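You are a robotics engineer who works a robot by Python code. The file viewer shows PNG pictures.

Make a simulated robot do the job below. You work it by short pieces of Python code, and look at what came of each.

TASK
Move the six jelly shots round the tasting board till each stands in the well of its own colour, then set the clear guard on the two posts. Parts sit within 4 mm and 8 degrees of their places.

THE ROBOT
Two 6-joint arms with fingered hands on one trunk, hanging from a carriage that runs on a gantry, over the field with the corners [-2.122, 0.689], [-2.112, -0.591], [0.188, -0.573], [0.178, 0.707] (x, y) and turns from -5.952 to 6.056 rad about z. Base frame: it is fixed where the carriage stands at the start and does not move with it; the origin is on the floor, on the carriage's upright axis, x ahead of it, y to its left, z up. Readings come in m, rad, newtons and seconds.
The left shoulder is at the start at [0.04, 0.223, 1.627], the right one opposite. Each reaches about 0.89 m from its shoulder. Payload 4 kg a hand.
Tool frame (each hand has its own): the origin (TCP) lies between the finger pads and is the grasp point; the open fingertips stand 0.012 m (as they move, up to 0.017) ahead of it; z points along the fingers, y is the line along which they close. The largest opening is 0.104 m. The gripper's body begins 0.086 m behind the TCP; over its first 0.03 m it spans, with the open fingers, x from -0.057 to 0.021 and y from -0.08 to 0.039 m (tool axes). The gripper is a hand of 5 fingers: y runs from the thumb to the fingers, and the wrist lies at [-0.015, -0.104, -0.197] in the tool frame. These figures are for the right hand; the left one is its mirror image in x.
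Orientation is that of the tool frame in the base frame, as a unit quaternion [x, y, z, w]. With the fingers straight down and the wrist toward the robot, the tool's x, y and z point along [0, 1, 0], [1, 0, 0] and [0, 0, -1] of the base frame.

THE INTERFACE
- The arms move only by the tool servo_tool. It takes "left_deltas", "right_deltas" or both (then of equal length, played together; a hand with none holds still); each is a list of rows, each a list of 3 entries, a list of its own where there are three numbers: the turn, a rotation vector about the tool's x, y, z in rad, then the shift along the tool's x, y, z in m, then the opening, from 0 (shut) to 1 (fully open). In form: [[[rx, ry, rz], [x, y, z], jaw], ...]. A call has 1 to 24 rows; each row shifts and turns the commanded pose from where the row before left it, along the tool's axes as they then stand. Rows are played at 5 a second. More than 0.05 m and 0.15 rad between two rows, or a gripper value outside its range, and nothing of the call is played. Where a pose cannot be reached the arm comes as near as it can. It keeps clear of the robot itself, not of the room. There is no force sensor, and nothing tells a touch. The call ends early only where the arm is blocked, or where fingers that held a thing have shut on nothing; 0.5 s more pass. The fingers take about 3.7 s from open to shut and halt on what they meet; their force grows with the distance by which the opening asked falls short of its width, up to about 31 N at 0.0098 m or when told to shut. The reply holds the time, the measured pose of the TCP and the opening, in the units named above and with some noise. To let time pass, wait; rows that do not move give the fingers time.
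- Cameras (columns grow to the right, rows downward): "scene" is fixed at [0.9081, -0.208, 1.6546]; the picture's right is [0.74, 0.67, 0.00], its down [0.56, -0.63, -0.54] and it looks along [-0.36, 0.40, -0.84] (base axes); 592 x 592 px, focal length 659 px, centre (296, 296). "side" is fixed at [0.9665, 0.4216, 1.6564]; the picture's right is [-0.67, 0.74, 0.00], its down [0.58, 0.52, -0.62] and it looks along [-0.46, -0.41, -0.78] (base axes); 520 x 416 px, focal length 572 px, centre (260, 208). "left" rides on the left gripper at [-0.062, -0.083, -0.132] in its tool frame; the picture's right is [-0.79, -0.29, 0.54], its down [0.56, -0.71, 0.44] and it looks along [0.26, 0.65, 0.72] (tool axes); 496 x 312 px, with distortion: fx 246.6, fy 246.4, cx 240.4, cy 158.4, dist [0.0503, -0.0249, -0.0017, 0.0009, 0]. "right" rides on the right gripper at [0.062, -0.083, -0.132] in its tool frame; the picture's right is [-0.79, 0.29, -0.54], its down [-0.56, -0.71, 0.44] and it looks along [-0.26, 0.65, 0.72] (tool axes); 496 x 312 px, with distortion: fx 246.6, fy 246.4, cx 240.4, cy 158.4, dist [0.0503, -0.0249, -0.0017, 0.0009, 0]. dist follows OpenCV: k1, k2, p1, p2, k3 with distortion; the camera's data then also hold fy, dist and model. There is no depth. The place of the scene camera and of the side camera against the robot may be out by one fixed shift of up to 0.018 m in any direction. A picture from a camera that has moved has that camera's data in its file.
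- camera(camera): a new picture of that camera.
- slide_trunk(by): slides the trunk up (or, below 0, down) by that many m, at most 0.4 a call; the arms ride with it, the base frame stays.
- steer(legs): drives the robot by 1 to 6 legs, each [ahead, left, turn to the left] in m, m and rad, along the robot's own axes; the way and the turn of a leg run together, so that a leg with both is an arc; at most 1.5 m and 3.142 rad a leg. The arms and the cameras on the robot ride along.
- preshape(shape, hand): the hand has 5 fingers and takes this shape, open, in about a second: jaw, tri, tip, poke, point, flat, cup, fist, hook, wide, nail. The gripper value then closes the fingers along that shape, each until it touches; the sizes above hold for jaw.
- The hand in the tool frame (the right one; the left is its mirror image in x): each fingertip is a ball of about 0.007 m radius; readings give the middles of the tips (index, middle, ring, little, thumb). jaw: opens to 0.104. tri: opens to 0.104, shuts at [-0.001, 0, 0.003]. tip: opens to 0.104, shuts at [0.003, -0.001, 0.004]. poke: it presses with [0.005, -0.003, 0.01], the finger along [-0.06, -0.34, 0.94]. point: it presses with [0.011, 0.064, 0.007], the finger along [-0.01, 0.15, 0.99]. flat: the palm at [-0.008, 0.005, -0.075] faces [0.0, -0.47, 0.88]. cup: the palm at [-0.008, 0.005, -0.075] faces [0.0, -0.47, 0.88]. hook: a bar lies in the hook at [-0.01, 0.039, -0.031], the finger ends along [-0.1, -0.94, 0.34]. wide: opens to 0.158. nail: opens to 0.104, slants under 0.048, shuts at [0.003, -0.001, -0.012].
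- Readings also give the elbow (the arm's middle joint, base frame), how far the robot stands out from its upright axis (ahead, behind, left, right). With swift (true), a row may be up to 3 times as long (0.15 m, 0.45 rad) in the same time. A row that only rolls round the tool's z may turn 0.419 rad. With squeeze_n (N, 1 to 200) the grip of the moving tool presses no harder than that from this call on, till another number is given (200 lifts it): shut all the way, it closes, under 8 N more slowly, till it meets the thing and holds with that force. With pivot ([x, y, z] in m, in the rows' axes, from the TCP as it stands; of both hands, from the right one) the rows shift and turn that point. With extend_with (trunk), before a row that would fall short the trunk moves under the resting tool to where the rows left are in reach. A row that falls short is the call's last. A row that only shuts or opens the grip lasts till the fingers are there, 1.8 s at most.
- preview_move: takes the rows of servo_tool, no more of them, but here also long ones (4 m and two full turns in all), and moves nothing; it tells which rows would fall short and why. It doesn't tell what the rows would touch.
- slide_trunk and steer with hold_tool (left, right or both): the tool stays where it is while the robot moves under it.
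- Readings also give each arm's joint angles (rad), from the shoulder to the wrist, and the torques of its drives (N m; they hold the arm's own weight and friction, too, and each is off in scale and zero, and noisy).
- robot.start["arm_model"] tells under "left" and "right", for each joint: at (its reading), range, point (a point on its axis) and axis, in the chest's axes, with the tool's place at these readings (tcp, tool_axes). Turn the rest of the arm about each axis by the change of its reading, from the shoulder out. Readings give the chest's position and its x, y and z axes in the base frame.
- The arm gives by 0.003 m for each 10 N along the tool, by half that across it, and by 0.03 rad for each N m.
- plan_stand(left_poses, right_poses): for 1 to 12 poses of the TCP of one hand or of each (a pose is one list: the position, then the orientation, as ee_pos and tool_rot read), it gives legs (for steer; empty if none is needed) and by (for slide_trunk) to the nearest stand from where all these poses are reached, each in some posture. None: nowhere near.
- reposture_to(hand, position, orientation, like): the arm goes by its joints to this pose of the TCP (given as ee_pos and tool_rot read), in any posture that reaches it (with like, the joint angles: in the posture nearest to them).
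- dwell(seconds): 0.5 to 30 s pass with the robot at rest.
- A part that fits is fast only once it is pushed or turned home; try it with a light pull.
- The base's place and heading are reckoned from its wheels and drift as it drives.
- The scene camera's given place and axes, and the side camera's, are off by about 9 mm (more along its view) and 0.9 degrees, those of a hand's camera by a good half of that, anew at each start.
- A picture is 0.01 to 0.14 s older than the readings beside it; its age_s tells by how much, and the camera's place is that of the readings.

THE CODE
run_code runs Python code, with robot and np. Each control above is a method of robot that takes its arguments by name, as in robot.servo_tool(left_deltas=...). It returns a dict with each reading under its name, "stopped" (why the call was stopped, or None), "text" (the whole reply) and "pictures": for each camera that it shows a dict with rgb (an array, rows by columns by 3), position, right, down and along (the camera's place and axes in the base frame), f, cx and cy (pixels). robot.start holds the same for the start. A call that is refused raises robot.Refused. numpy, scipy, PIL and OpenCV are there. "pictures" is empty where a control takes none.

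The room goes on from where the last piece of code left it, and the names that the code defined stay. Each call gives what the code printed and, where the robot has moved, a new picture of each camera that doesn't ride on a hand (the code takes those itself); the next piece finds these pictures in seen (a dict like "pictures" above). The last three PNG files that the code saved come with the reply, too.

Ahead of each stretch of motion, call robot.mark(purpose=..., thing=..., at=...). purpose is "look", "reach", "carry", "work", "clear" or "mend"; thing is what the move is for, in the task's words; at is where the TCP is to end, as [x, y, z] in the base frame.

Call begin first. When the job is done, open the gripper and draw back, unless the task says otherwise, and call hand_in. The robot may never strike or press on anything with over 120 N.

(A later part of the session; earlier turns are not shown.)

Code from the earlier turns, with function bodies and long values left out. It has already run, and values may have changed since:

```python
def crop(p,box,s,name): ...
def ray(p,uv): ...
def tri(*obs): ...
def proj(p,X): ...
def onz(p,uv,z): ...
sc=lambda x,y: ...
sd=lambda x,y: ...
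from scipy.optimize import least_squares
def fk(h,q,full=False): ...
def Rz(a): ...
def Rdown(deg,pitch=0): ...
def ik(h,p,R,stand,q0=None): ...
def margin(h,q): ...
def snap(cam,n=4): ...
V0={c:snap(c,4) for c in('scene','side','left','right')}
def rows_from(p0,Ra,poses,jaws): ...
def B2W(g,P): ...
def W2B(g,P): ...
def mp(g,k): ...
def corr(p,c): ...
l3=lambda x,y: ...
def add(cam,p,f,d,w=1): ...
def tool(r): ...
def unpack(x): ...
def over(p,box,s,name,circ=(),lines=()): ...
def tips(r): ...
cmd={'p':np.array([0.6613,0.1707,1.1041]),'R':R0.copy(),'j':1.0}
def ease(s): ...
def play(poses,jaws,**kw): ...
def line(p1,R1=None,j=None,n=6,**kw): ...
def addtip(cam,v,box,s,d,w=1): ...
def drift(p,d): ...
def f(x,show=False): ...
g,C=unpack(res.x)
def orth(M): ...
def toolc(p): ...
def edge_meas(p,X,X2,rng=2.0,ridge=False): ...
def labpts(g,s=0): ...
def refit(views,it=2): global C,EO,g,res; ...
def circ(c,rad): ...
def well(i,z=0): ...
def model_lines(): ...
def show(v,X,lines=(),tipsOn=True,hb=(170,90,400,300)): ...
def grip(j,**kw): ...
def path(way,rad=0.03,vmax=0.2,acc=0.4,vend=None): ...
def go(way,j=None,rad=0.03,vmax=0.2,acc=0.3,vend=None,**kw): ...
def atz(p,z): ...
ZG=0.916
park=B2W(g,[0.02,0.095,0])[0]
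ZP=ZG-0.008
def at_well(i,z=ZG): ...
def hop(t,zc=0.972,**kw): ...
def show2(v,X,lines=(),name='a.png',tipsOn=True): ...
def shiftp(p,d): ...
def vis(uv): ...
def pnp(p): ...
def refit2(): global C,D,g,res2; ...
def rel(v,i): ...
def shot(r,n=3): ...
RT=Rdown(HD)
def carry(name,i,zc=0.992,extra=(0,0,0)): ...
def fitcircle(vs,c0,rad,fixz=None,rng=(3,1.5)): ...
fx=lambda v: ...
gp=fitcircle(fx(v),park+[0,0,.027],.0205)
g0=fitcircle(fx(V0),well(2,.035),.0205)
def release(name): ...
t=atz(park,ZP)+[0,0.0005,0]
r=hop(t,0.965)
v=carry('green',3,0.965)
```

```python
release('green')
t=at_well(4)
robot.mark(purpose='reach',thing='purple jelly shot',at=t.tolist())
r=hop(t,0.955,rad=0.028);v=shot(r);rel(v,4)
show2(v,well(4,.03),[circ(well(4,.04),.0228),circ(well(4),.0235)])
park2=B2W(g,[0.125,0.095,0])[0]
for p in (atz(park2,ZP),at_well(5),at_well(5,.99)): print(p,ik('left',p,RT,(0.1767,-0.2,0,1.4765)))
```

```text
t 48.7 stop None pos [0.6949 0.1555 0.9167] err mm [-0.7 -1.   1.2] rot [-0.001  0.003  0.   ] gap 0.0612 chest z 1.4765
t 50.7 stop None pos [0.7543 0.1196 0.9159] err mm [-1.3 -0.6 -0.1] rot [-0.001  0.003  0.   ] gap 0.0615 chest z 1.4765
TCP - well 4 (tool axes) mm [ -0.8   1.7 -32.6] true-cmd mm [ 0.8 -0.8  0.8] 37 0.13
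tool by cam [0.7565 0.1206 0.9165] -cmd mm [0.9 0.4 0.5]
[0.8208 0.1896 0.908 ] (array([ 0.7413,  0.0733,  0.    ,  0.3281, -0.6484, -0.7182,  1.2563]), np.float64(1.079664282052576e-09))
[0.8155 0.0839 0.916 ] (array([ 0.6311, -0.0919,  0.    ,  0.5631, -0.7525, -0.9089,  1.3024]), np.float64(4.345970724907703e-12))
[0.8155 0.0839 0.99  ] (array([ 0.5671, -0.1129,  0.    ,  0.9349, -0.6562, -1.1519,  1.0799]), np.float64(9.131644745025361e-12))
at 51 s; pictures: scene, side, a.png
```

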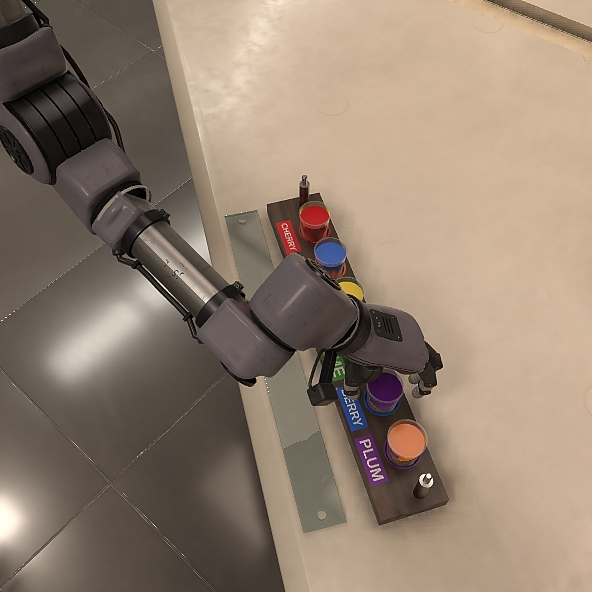

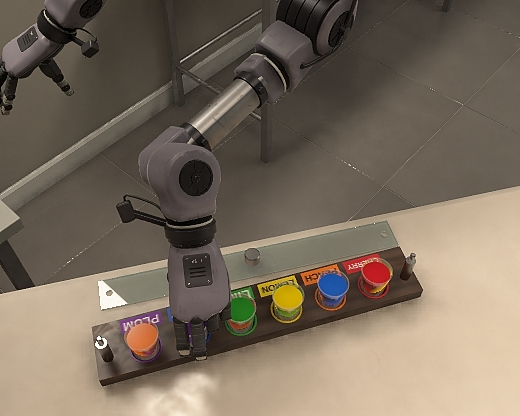

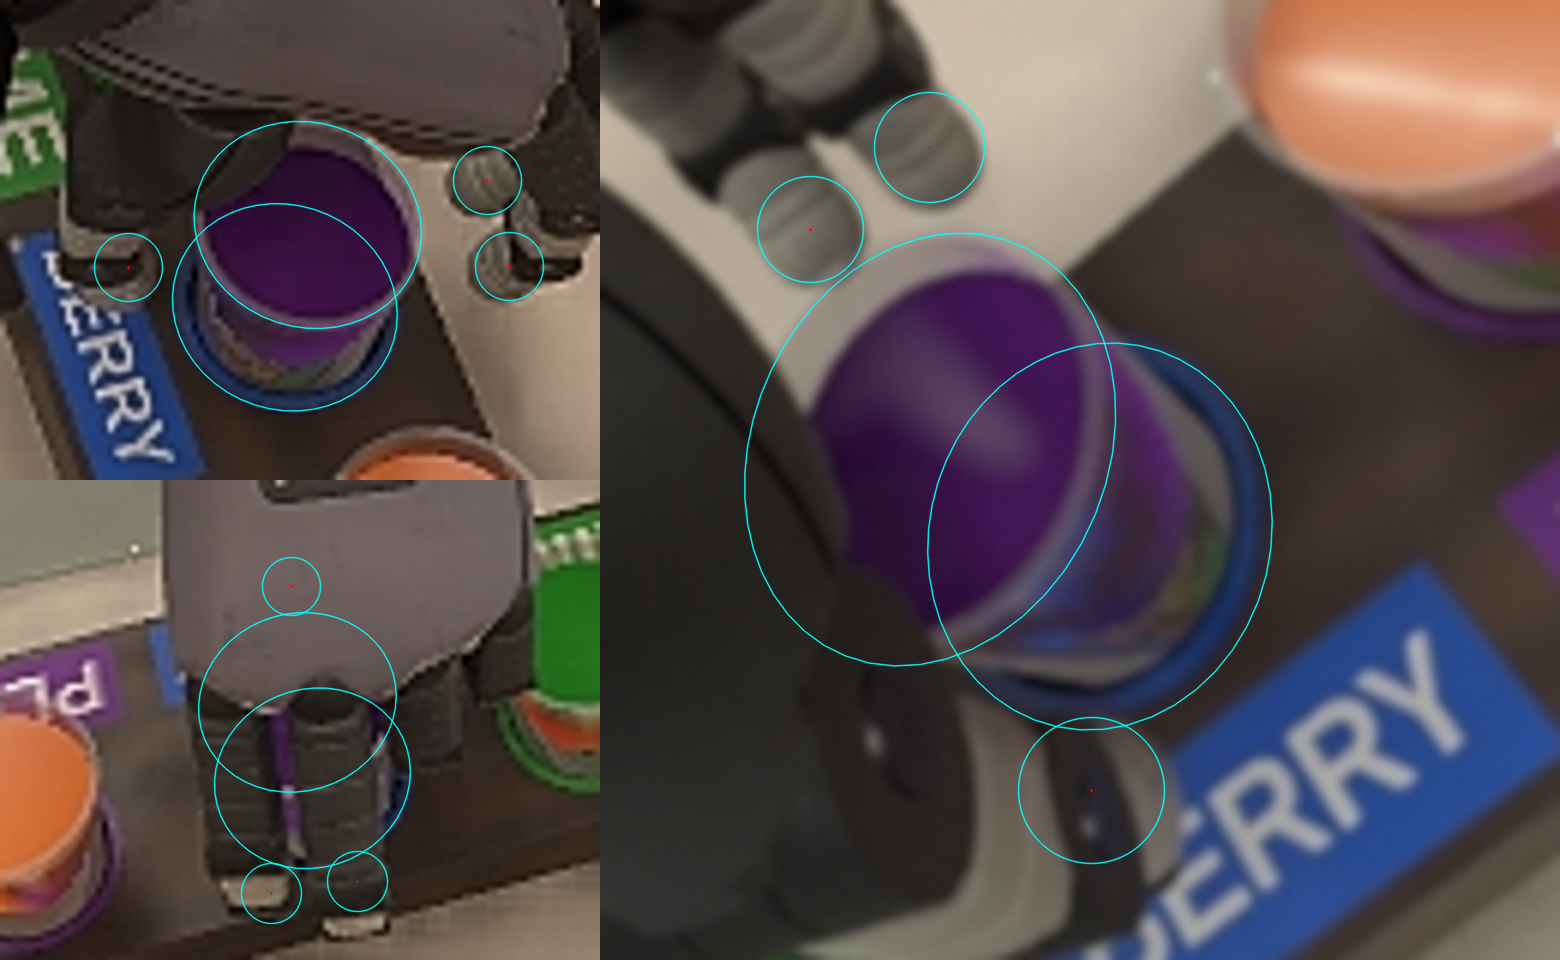

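```python
park2=B2W(g,[0.098,0.095,0])[0]
print(ik('left',atz(park2,ZP),RT,(0.1767,-0.2,0,1.4765)))
r=grip(0,squeeze_n=8);print(r['left_fingertips'])
assert 0.028<r['left_finger_gap']<0.04
t=atz(park2,ZP-0.0005)
robot.mark(purpose='carry',thing='purple jelly shot',at=t.tolist())
r=hop(t,0.963,vend=0.08);print(r['left_fingertips']);v=shot(r)
c=park2-RT@[-0.0005,0.002,0]
show2(v,c+[0,0,.025],[circ(c+[0,0,.032],.0228)],tipsOn=False)
```

```text
(array([ 0.5958,  0.0952,  0.    ,  0.6052, -0.5392, -0.8201,  1.1334]), np.float64(3.31695644018178e-11))
t 52.6 stop None pos [0.7539 0.1195 0.9156] err mm [-1.7 -0.7 -0.4] rot [-0.001  0.003  0.   ] gap 0.0365 chest z 1.4765
[[-0.0087, 0.0251, 0.0044], [0.0105, 0.0237, 0.0045], [0.0257, -0.007, -0.0597], [0.0413, -0.0103, -0.0653], [0.0001, -0.0266, 0.0034]]
t 55.5 stop None pos [0.7979 0.2021 0.9082] err mm [ 0.2 -1.5  0.7] rot [-0.002  0.001  0.   ] gap 0.0359 chest z 1.4765
[[-0.0086, 0.0234, 0.0026], [0.0096, 0.0228, 0.0043], [0.0264, -0.0039, -0.0658], [0.043, -0.0069, -0.0712], [0.0001, -0.0266, 0.0034]]
tool by cam [0.7988 0.2039 0.9082] -cmd mm [1.1 0.3 0.7]
at 55 s; pictures: scene, side, a.png
```

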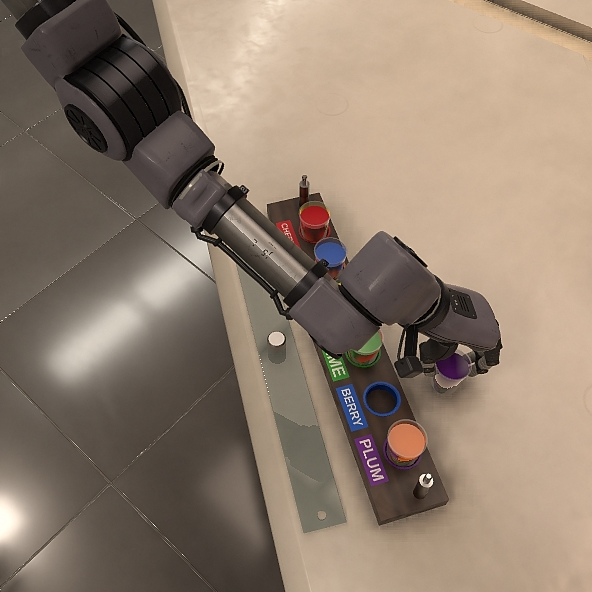

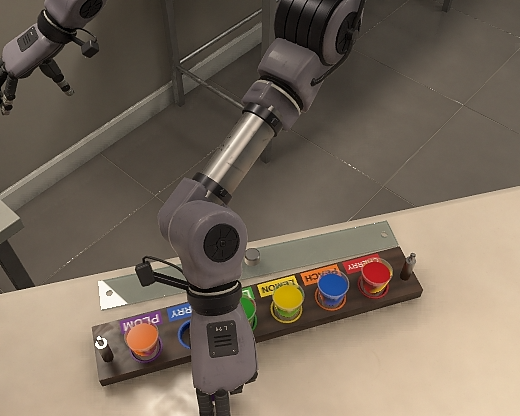

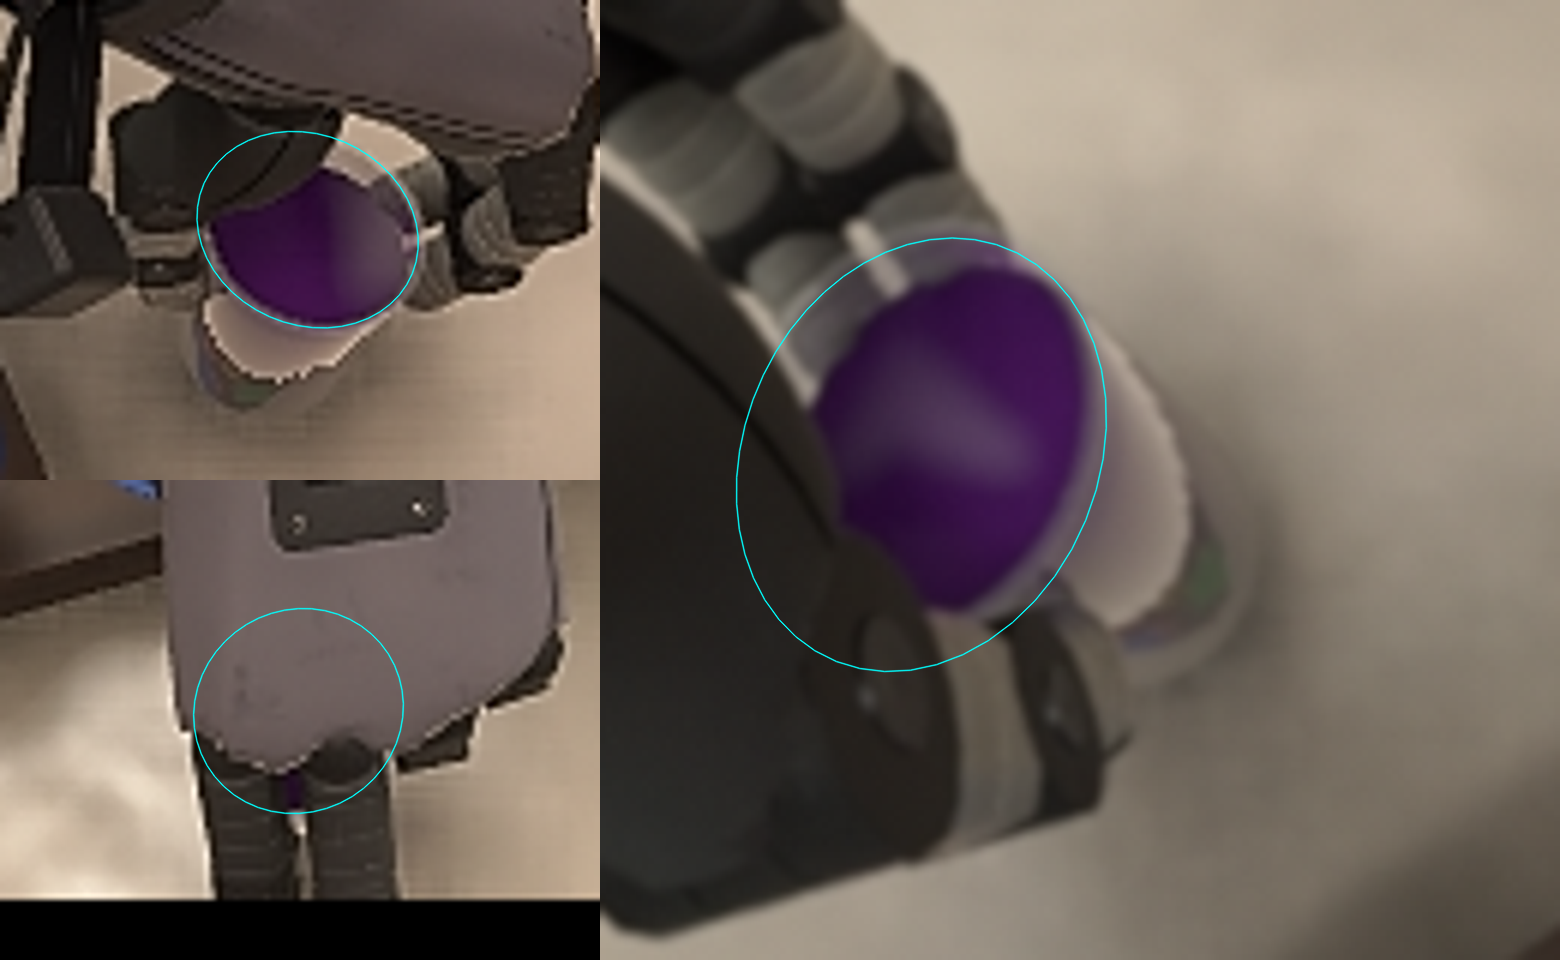

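```python
release('purple')
t=at_well(1)
robot.mark(purpose='reach',thing='blue jelly shot',at=t.tolist())
r=hop(t,0.965);v=shot(r);rel(v,1)
show2(v,well(1,.03),[circ(well(1,.04),.0228),circ(well(1),.0235)])
```

```text
t 57.0 stop None pos [0.7977 0.2021 0.9083] err mm [-0.  -1.5  0.8] rot [-0.001  0.003  0.   ] gap 0.0621 chest z 1.4765
t 59.8 stop None pos [0.5744 0.2295 0.9165] err mm [-1.3  0.4  0.5] rot [-0.001  0.003  0.   ] gap 0.0619 chest z 1.4765
TCP - well 1 (tool axes) mm [ -0.2   2.7 -32.6] true-cmd mm [0.9 0.4 0.8] 47 0.16
tool by cam [0.5757 0.2296 0.916 ] -cmd mm [-0.   0.5  0. ]
at 60 s; pictures: scene, side, a.png
```

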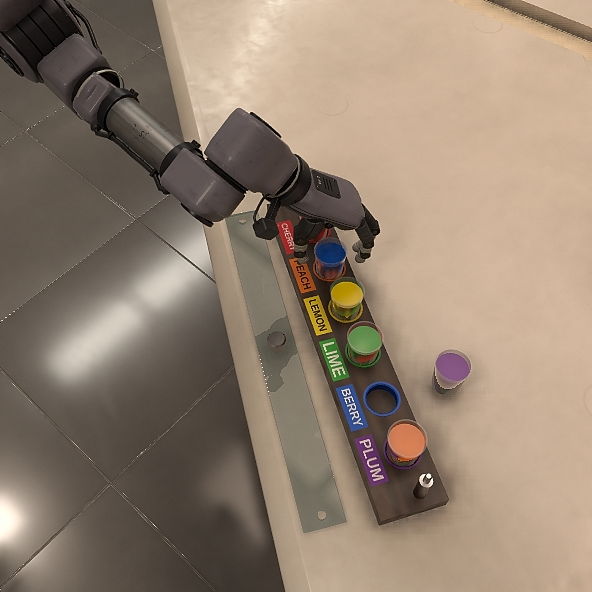

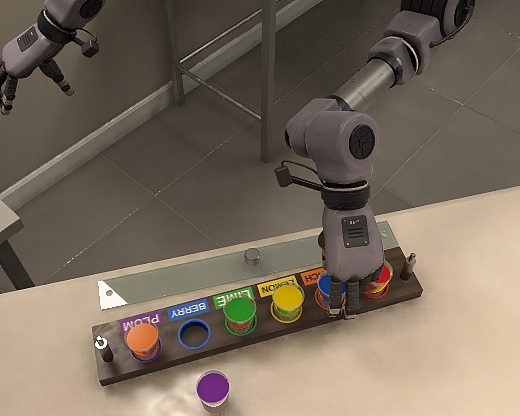

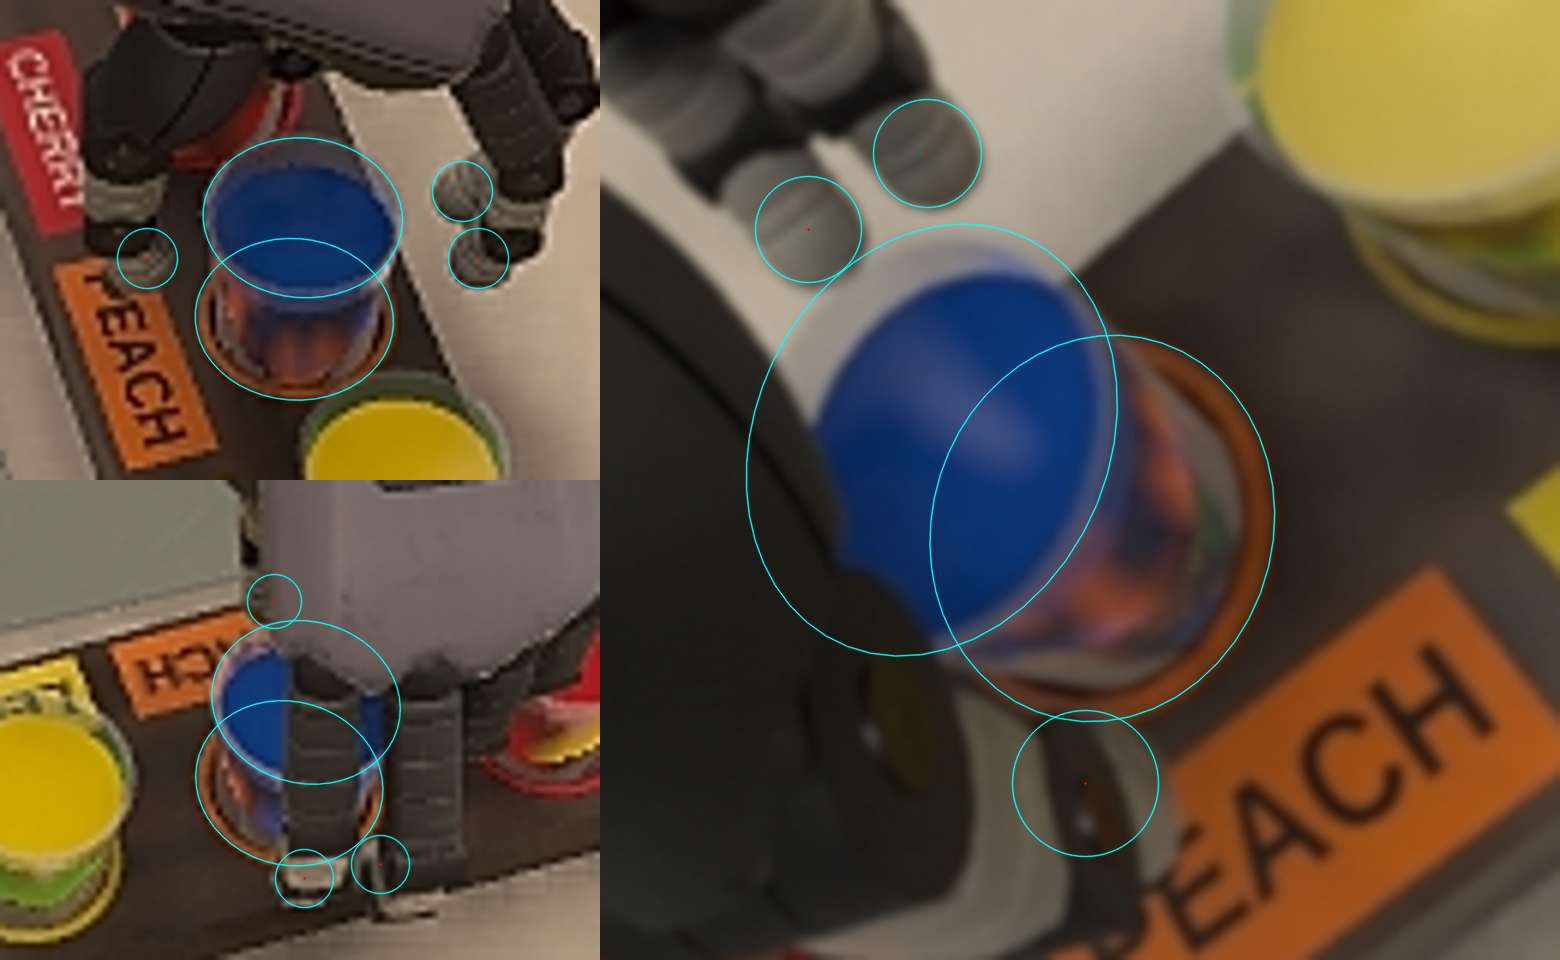

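```python
v=carry('blue',4,extra=np.array([0,0.001,0]))
```

```text
t 61.7 stop None pos [0.5741 0.2294 0.9162] err mm [-1.6  0.3  0.2] rot [-0.001  0.003  0.   ] gap 0.036 chest z 1.4765
[[-0.0076, 0.0243, 0.0041], [0.0105, 0.0223, 0.0039], [0.0264, -0.0068, -0.06], [0.0417, -0.0097, -0.0649], [0.0004, -0.0285, 0.0034]]
t 65.6 stop None pos [0.7549 0.1211 0.9162] err mm [-0.7 -0.1  0.7] rot [-0.002  0.001  0.   ] gap 0.0342 chest z 1.4765
[[-0.0078, 0.0233, 0.0038], [0.0105, 0.0223, 0.0039], [0.0266, -0.0055, -0.0658], [0.0429, -0.0067, -0.0703], [-0.0004, -0.0272, 0.0027]]
TCP - well 4 (tool axes) mm [  0.4   2.  -33. ] true-cmd mm [ 0.  -0.8  1.6] 37 0.11
tool by cam [0.7566 0.1217 0.9168] -cmd mm [1.  0.5 1.3]
at 66 s; pictures: scene, side, a.png
```

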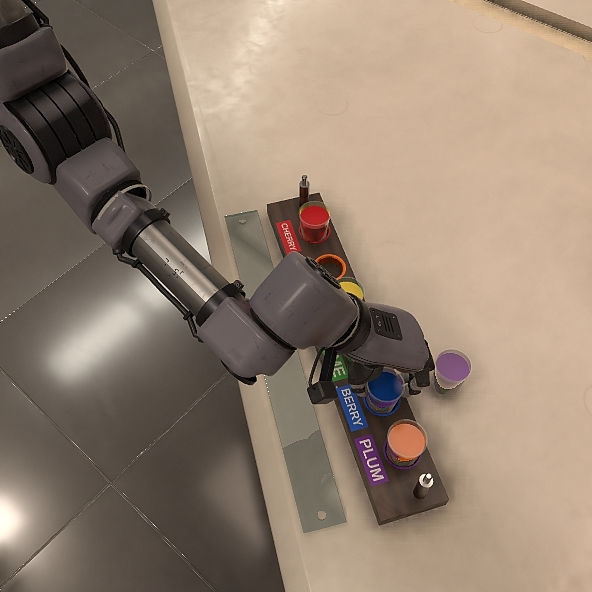

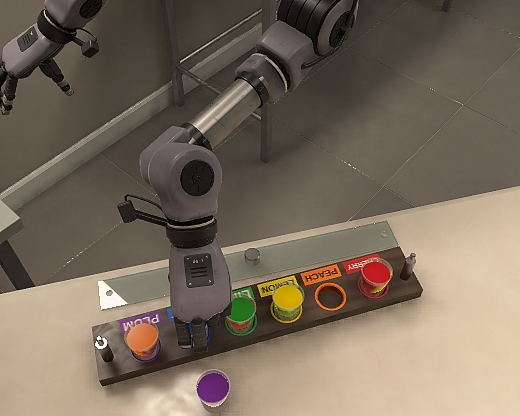

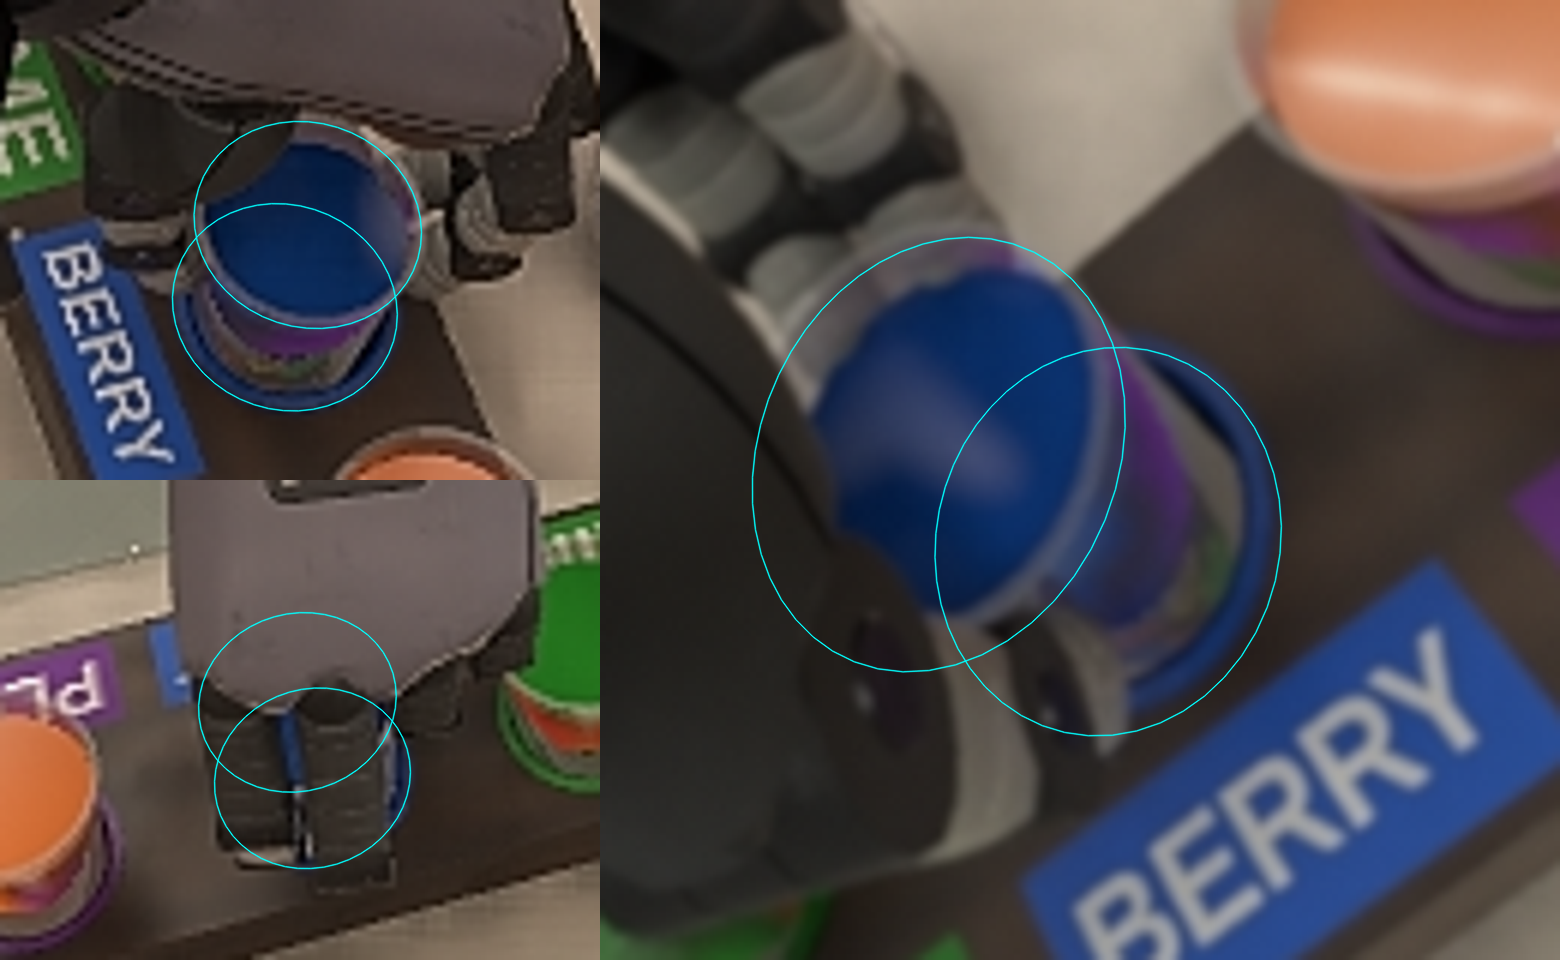

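```python
release('blue')
t=at_well(5)+[0.0003,0.001,0]
robot.mark(purpose='reach',thing='orange jelly shot',at=t.tolist())
r=hop(t,0.955,rad=0.028);v=shot(r);rel(v,5)
show2(v,well(5,.03),[circ(well(5,.04),.0228),circ(well(5),.0235)])
```

```text
t 67.0 stop None pos [0.755  0.1211 0.9162] err mm [-0.6 -0.1  0.7] rot [-0.001  0.003  0.   ] gap 0.0629 chest z 1.4765
t 69.1 stop None pos [0.816  0.0837 0.9157] err mm [ 0.2 -1.2 -0.3] rot [-0.001  0.003  0.   ] gap 0.0633 chest z 1.4765
TCP - well 5 (tool axes) mm [ -0.9   3.1 -32.4] true-cmd mm [ 1.4 -0.8  0.5] 13 0.08
tool by cam [0.8173 0.0848 0.9162] -cmd mm [ 1.5 -0.1  0.2]
at 69 s; pictures: scene, side, a.png
```

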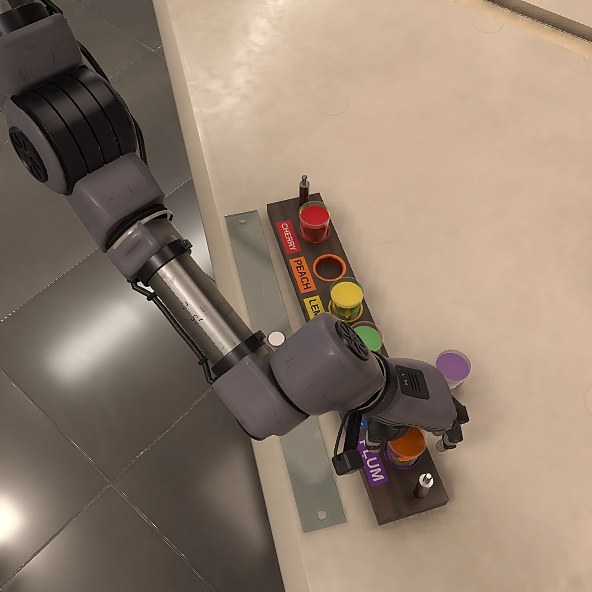

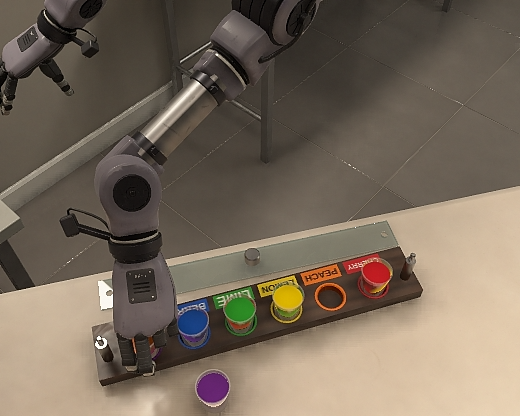

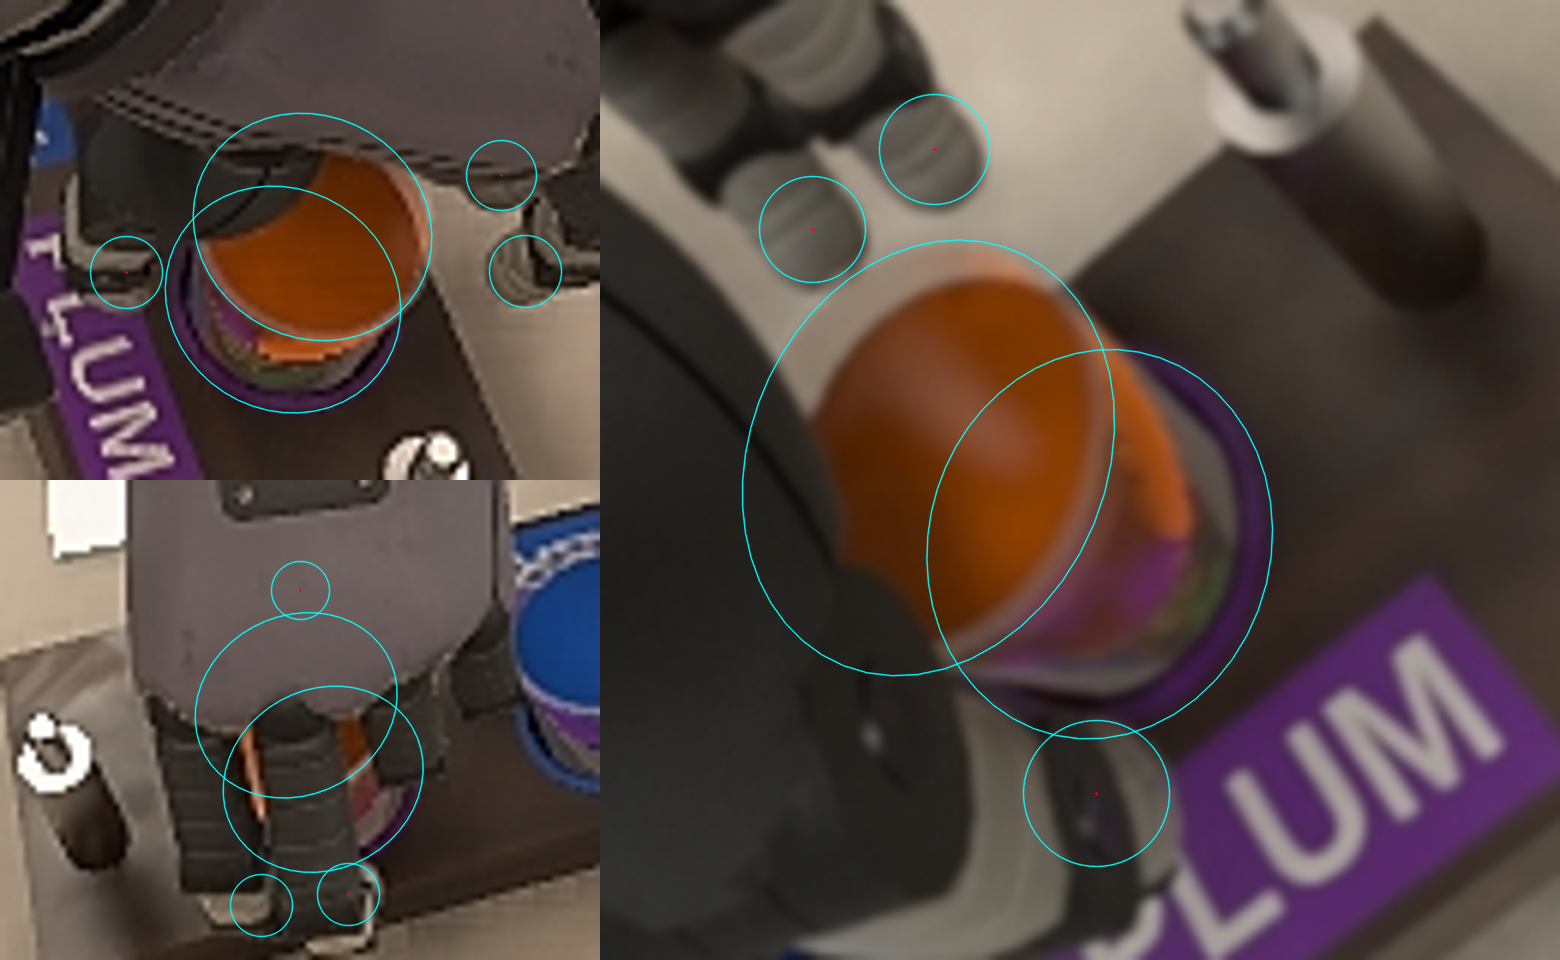

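```python
VP=v
v=carry('orange',1)
```

```text
t 71.2 stop None pos [0.8155 0.0835 0.9153] err mm [-0.3 -1.4 -0.7] rot [-0.001  0.003  0.   ] gap 0.0351 chest z 1.4765
[[-0.0079, 0.0234, 0.0042], [0.0107, 0.0221, 0.0041], [0.0265, -0.0064, -0.0611], [0.0418, -0.0091, -0.0656], [0.0005, -0.0272, 0.0028]]
t 75.1 stop None pos [0.5757 0.2275 0.9154] err mm [-0.  -1.6 -0.1] rot [-0.001  0.003  0.   ] gap 0.0346 chest z 1.4765
[[-0.0079, 0.0234, 0.0042], [0.0107, 0.0221, 0.0041], [0.0271, -0.004, -0.0661], [0.0429, -0.0073, -0.0712], [0.0005, -0.0272, 0.0028]]
TCP - well 1 (tool axes) mm [ -0.5   1.6 -31.8] true-cmd mm [ 0.4 -0.7  0.4] 47 0.14
tool by cam [0.5756 0.2294 0.9148] -cmd mm [-0.1  0.4 -0.7]
at 75 s; pictures: scene, side, a.png
```

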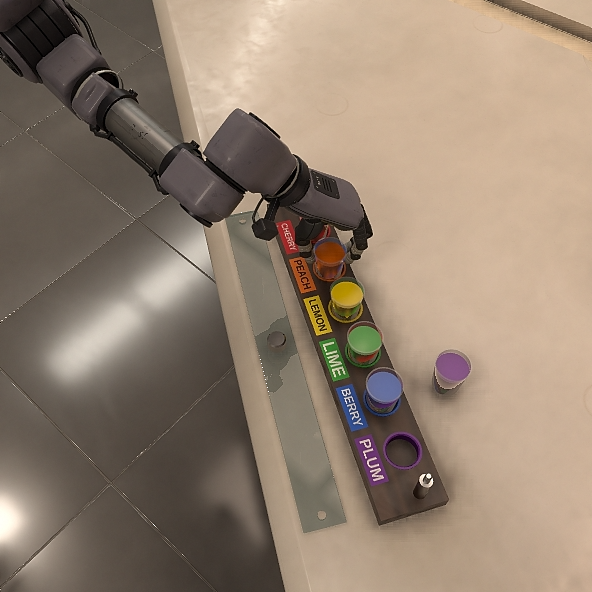

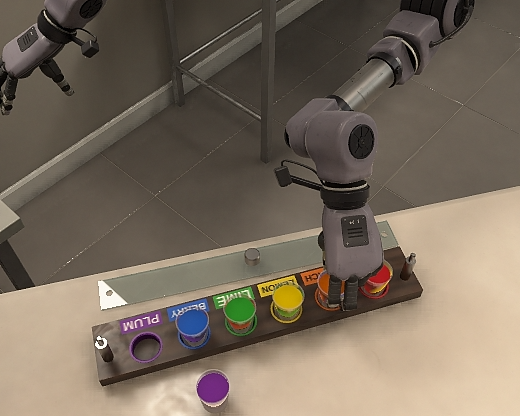

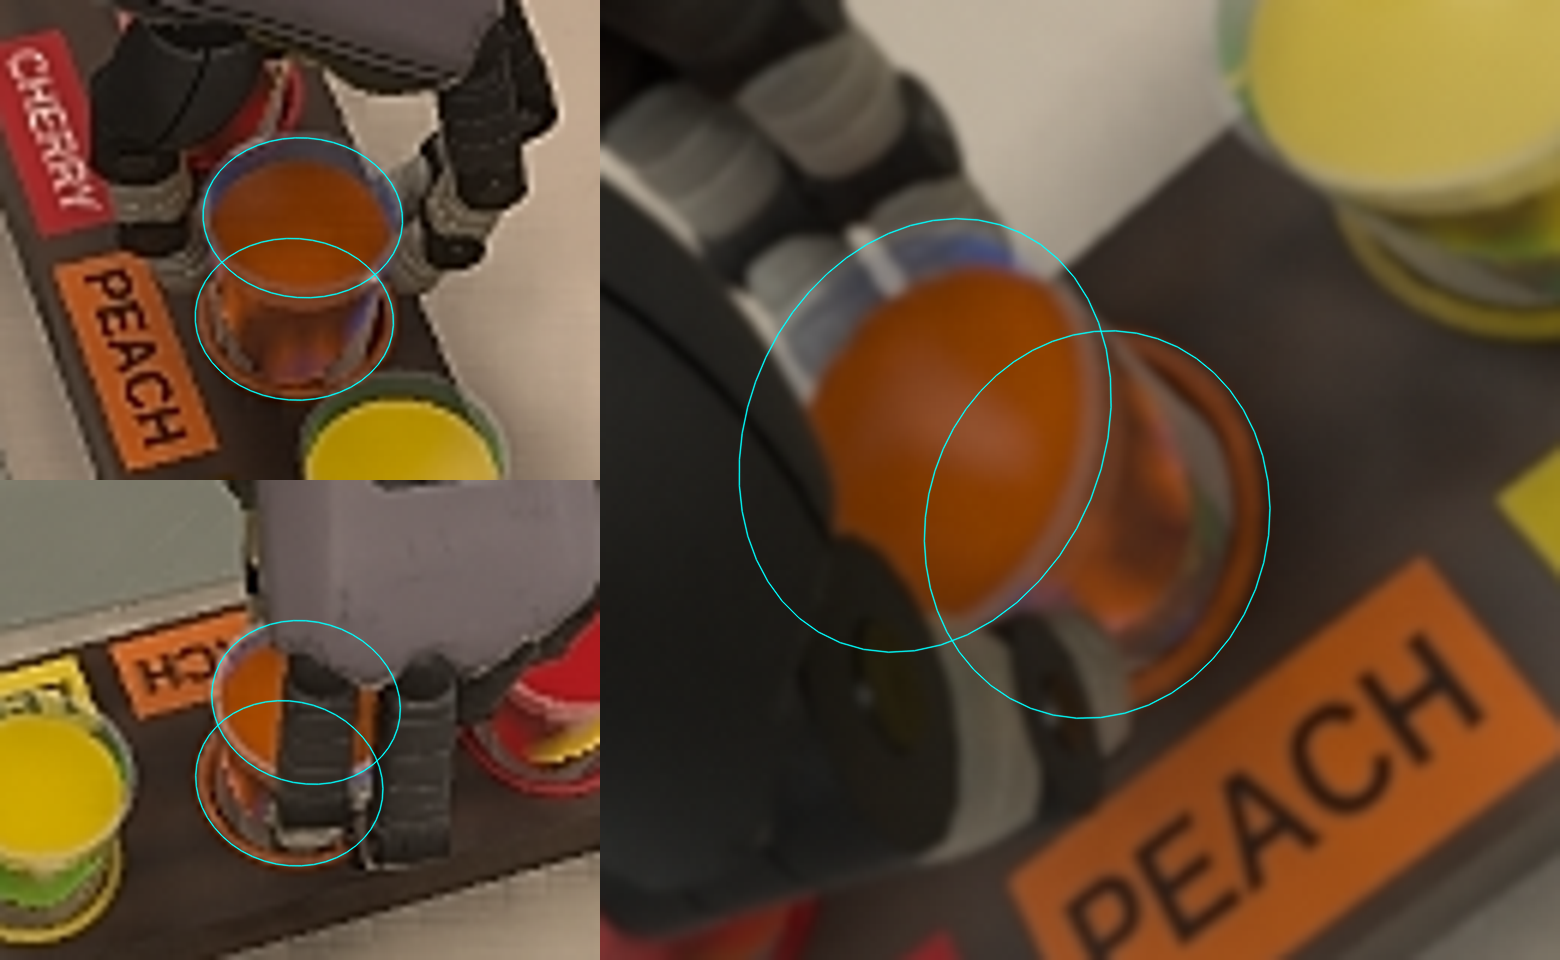

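```python
release('orange')
t=atz(park2,ZP)+[0.0005,0.0003,0]
robot.mark(purpose='reach',thing='purple jelly shot',at=t.tolist())
r=hop(t,0.965);v=shot(r)
c=park2-RT@[-0.0005,0.002,0]
show2(v,c+[0,0,.025],[circ(c+[0,0,.032],.0228)])
```

```text
t 76.7 stop None pos [0.5758 0.2275 0.9159] err mm [ 0.1 -1.6  0.4] rot [-0.001  0.003  0.   ] gap 0.0616 chest z 1.4765
t 79.6 stop None pos [0.7967 0.2032 0.9087] err mm [-1.5 -0.7  0.7] rot [-0.001  0.003  0.   ] gap 0.0621 chest z 1.4765
tool by cam [0.7981 0.2048 0.9088] -cmd mm [-0.1  0.9  0.8]
at 80 s; pictures: scene, side, a.png
```

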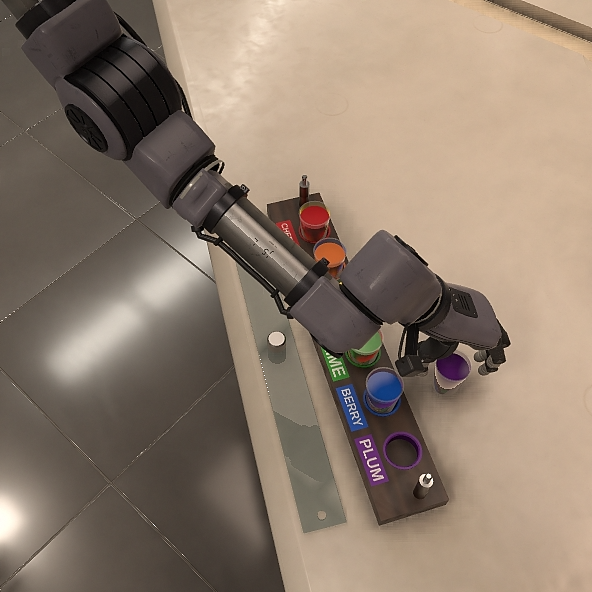

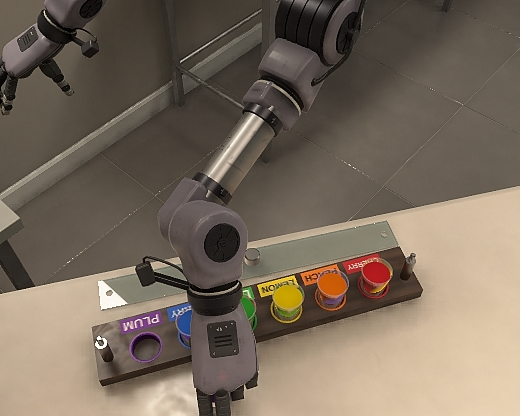

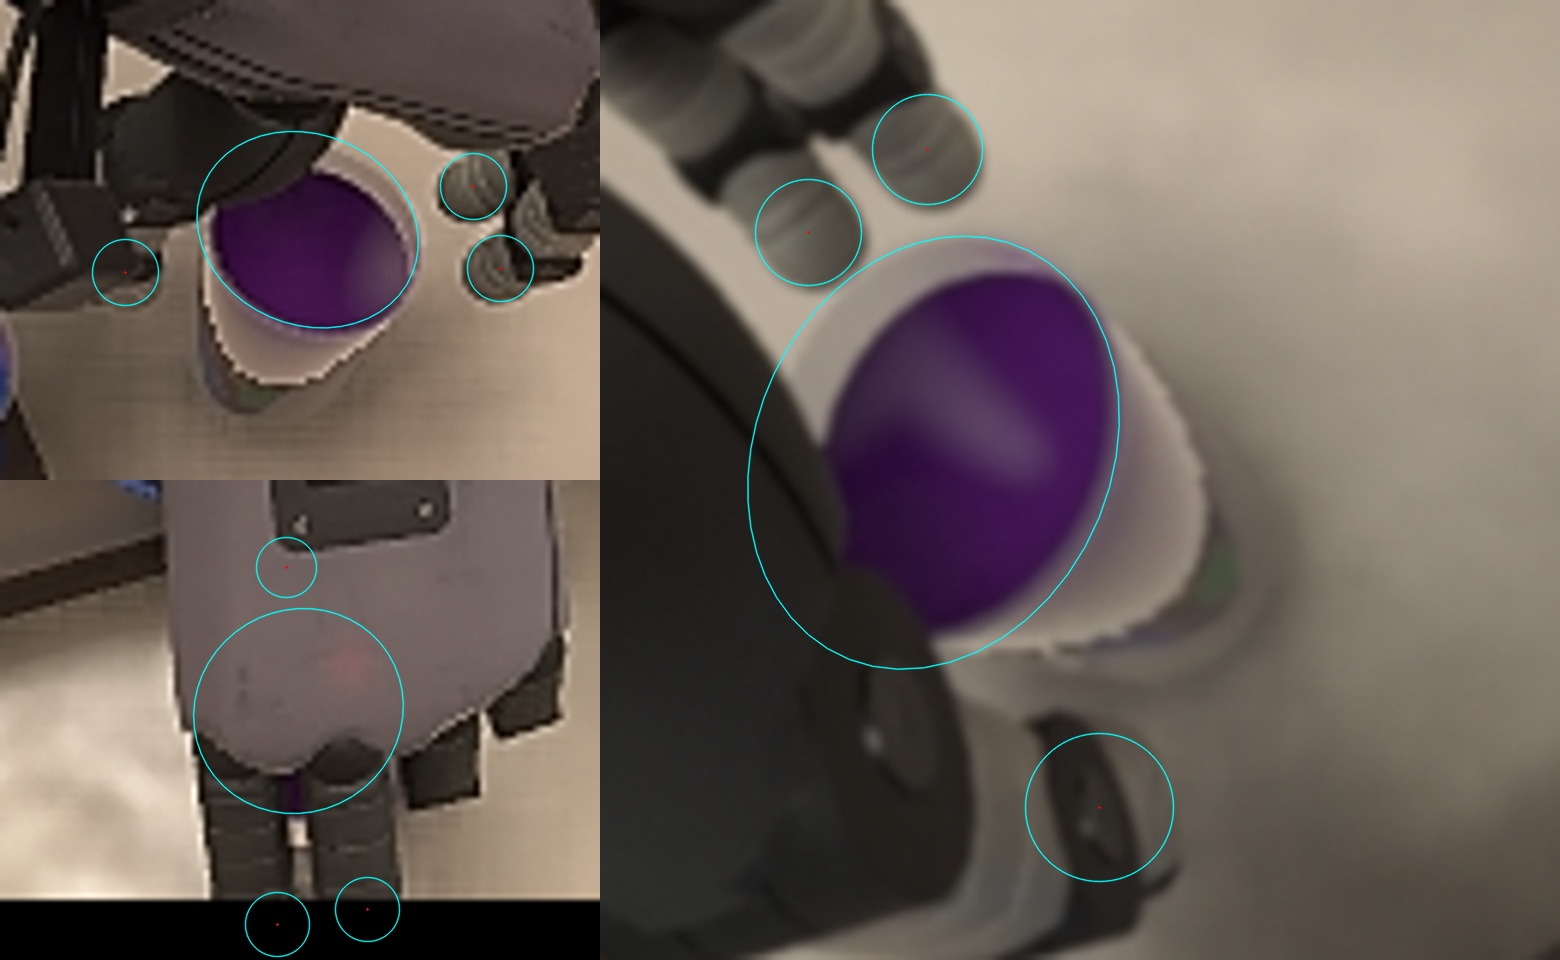

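```python
v=carry('purple',5,0.972,extra=RT@[0.001,0,0]+[0,0.0005,0])
crop(V0['scene'],(220,168,325,235),14,'b.png')
crop(V0['scene'],(295,465,450,540),10,'c.png')
```

```text
t 81.5 stop None pos [0.7967 0.2043 0.9083] err mm [-1.5  0.4  0.3] rot [-0.001  0.003  0.   ] gap 0.0359 chest z 1.4765
[[-0.0084, 0.0238, 0.0042], [0.0092, 0.0227, 0.0041], [0.0257, -0.0063, -0.0606], [0.0421, -0.0107, -0.0657], [0.0004, -0.0276, 0.0035]]
t 84.4 stop None pos [0.8138 0.0849 0.9172] err mm [-1.  -0.2  1.7] rot [0.001 0.002 0.   ] gap 0.0353 chest z 1.4766
[[-0.0084, 0.0238, 0.0042], [0.0102, 0.0231, 0.0031], [0.0269, -0.0056, -0.0646], [0.0432, -0.0081, -0.0699], [0.0004, -0.0276, 0.0035]]
TCP - well 5 (tool axes) mm [  0.5   2.3 -33.3] true-cmd mm [ 0.8 -0.6  1.9] 13 0.12
tool by cam [0.8154 0.0857 0.9169] -cmd mm [0.6 0.6 1.4]
at 84 s; pictures: scene, side, a.png, b.png, c.png
```

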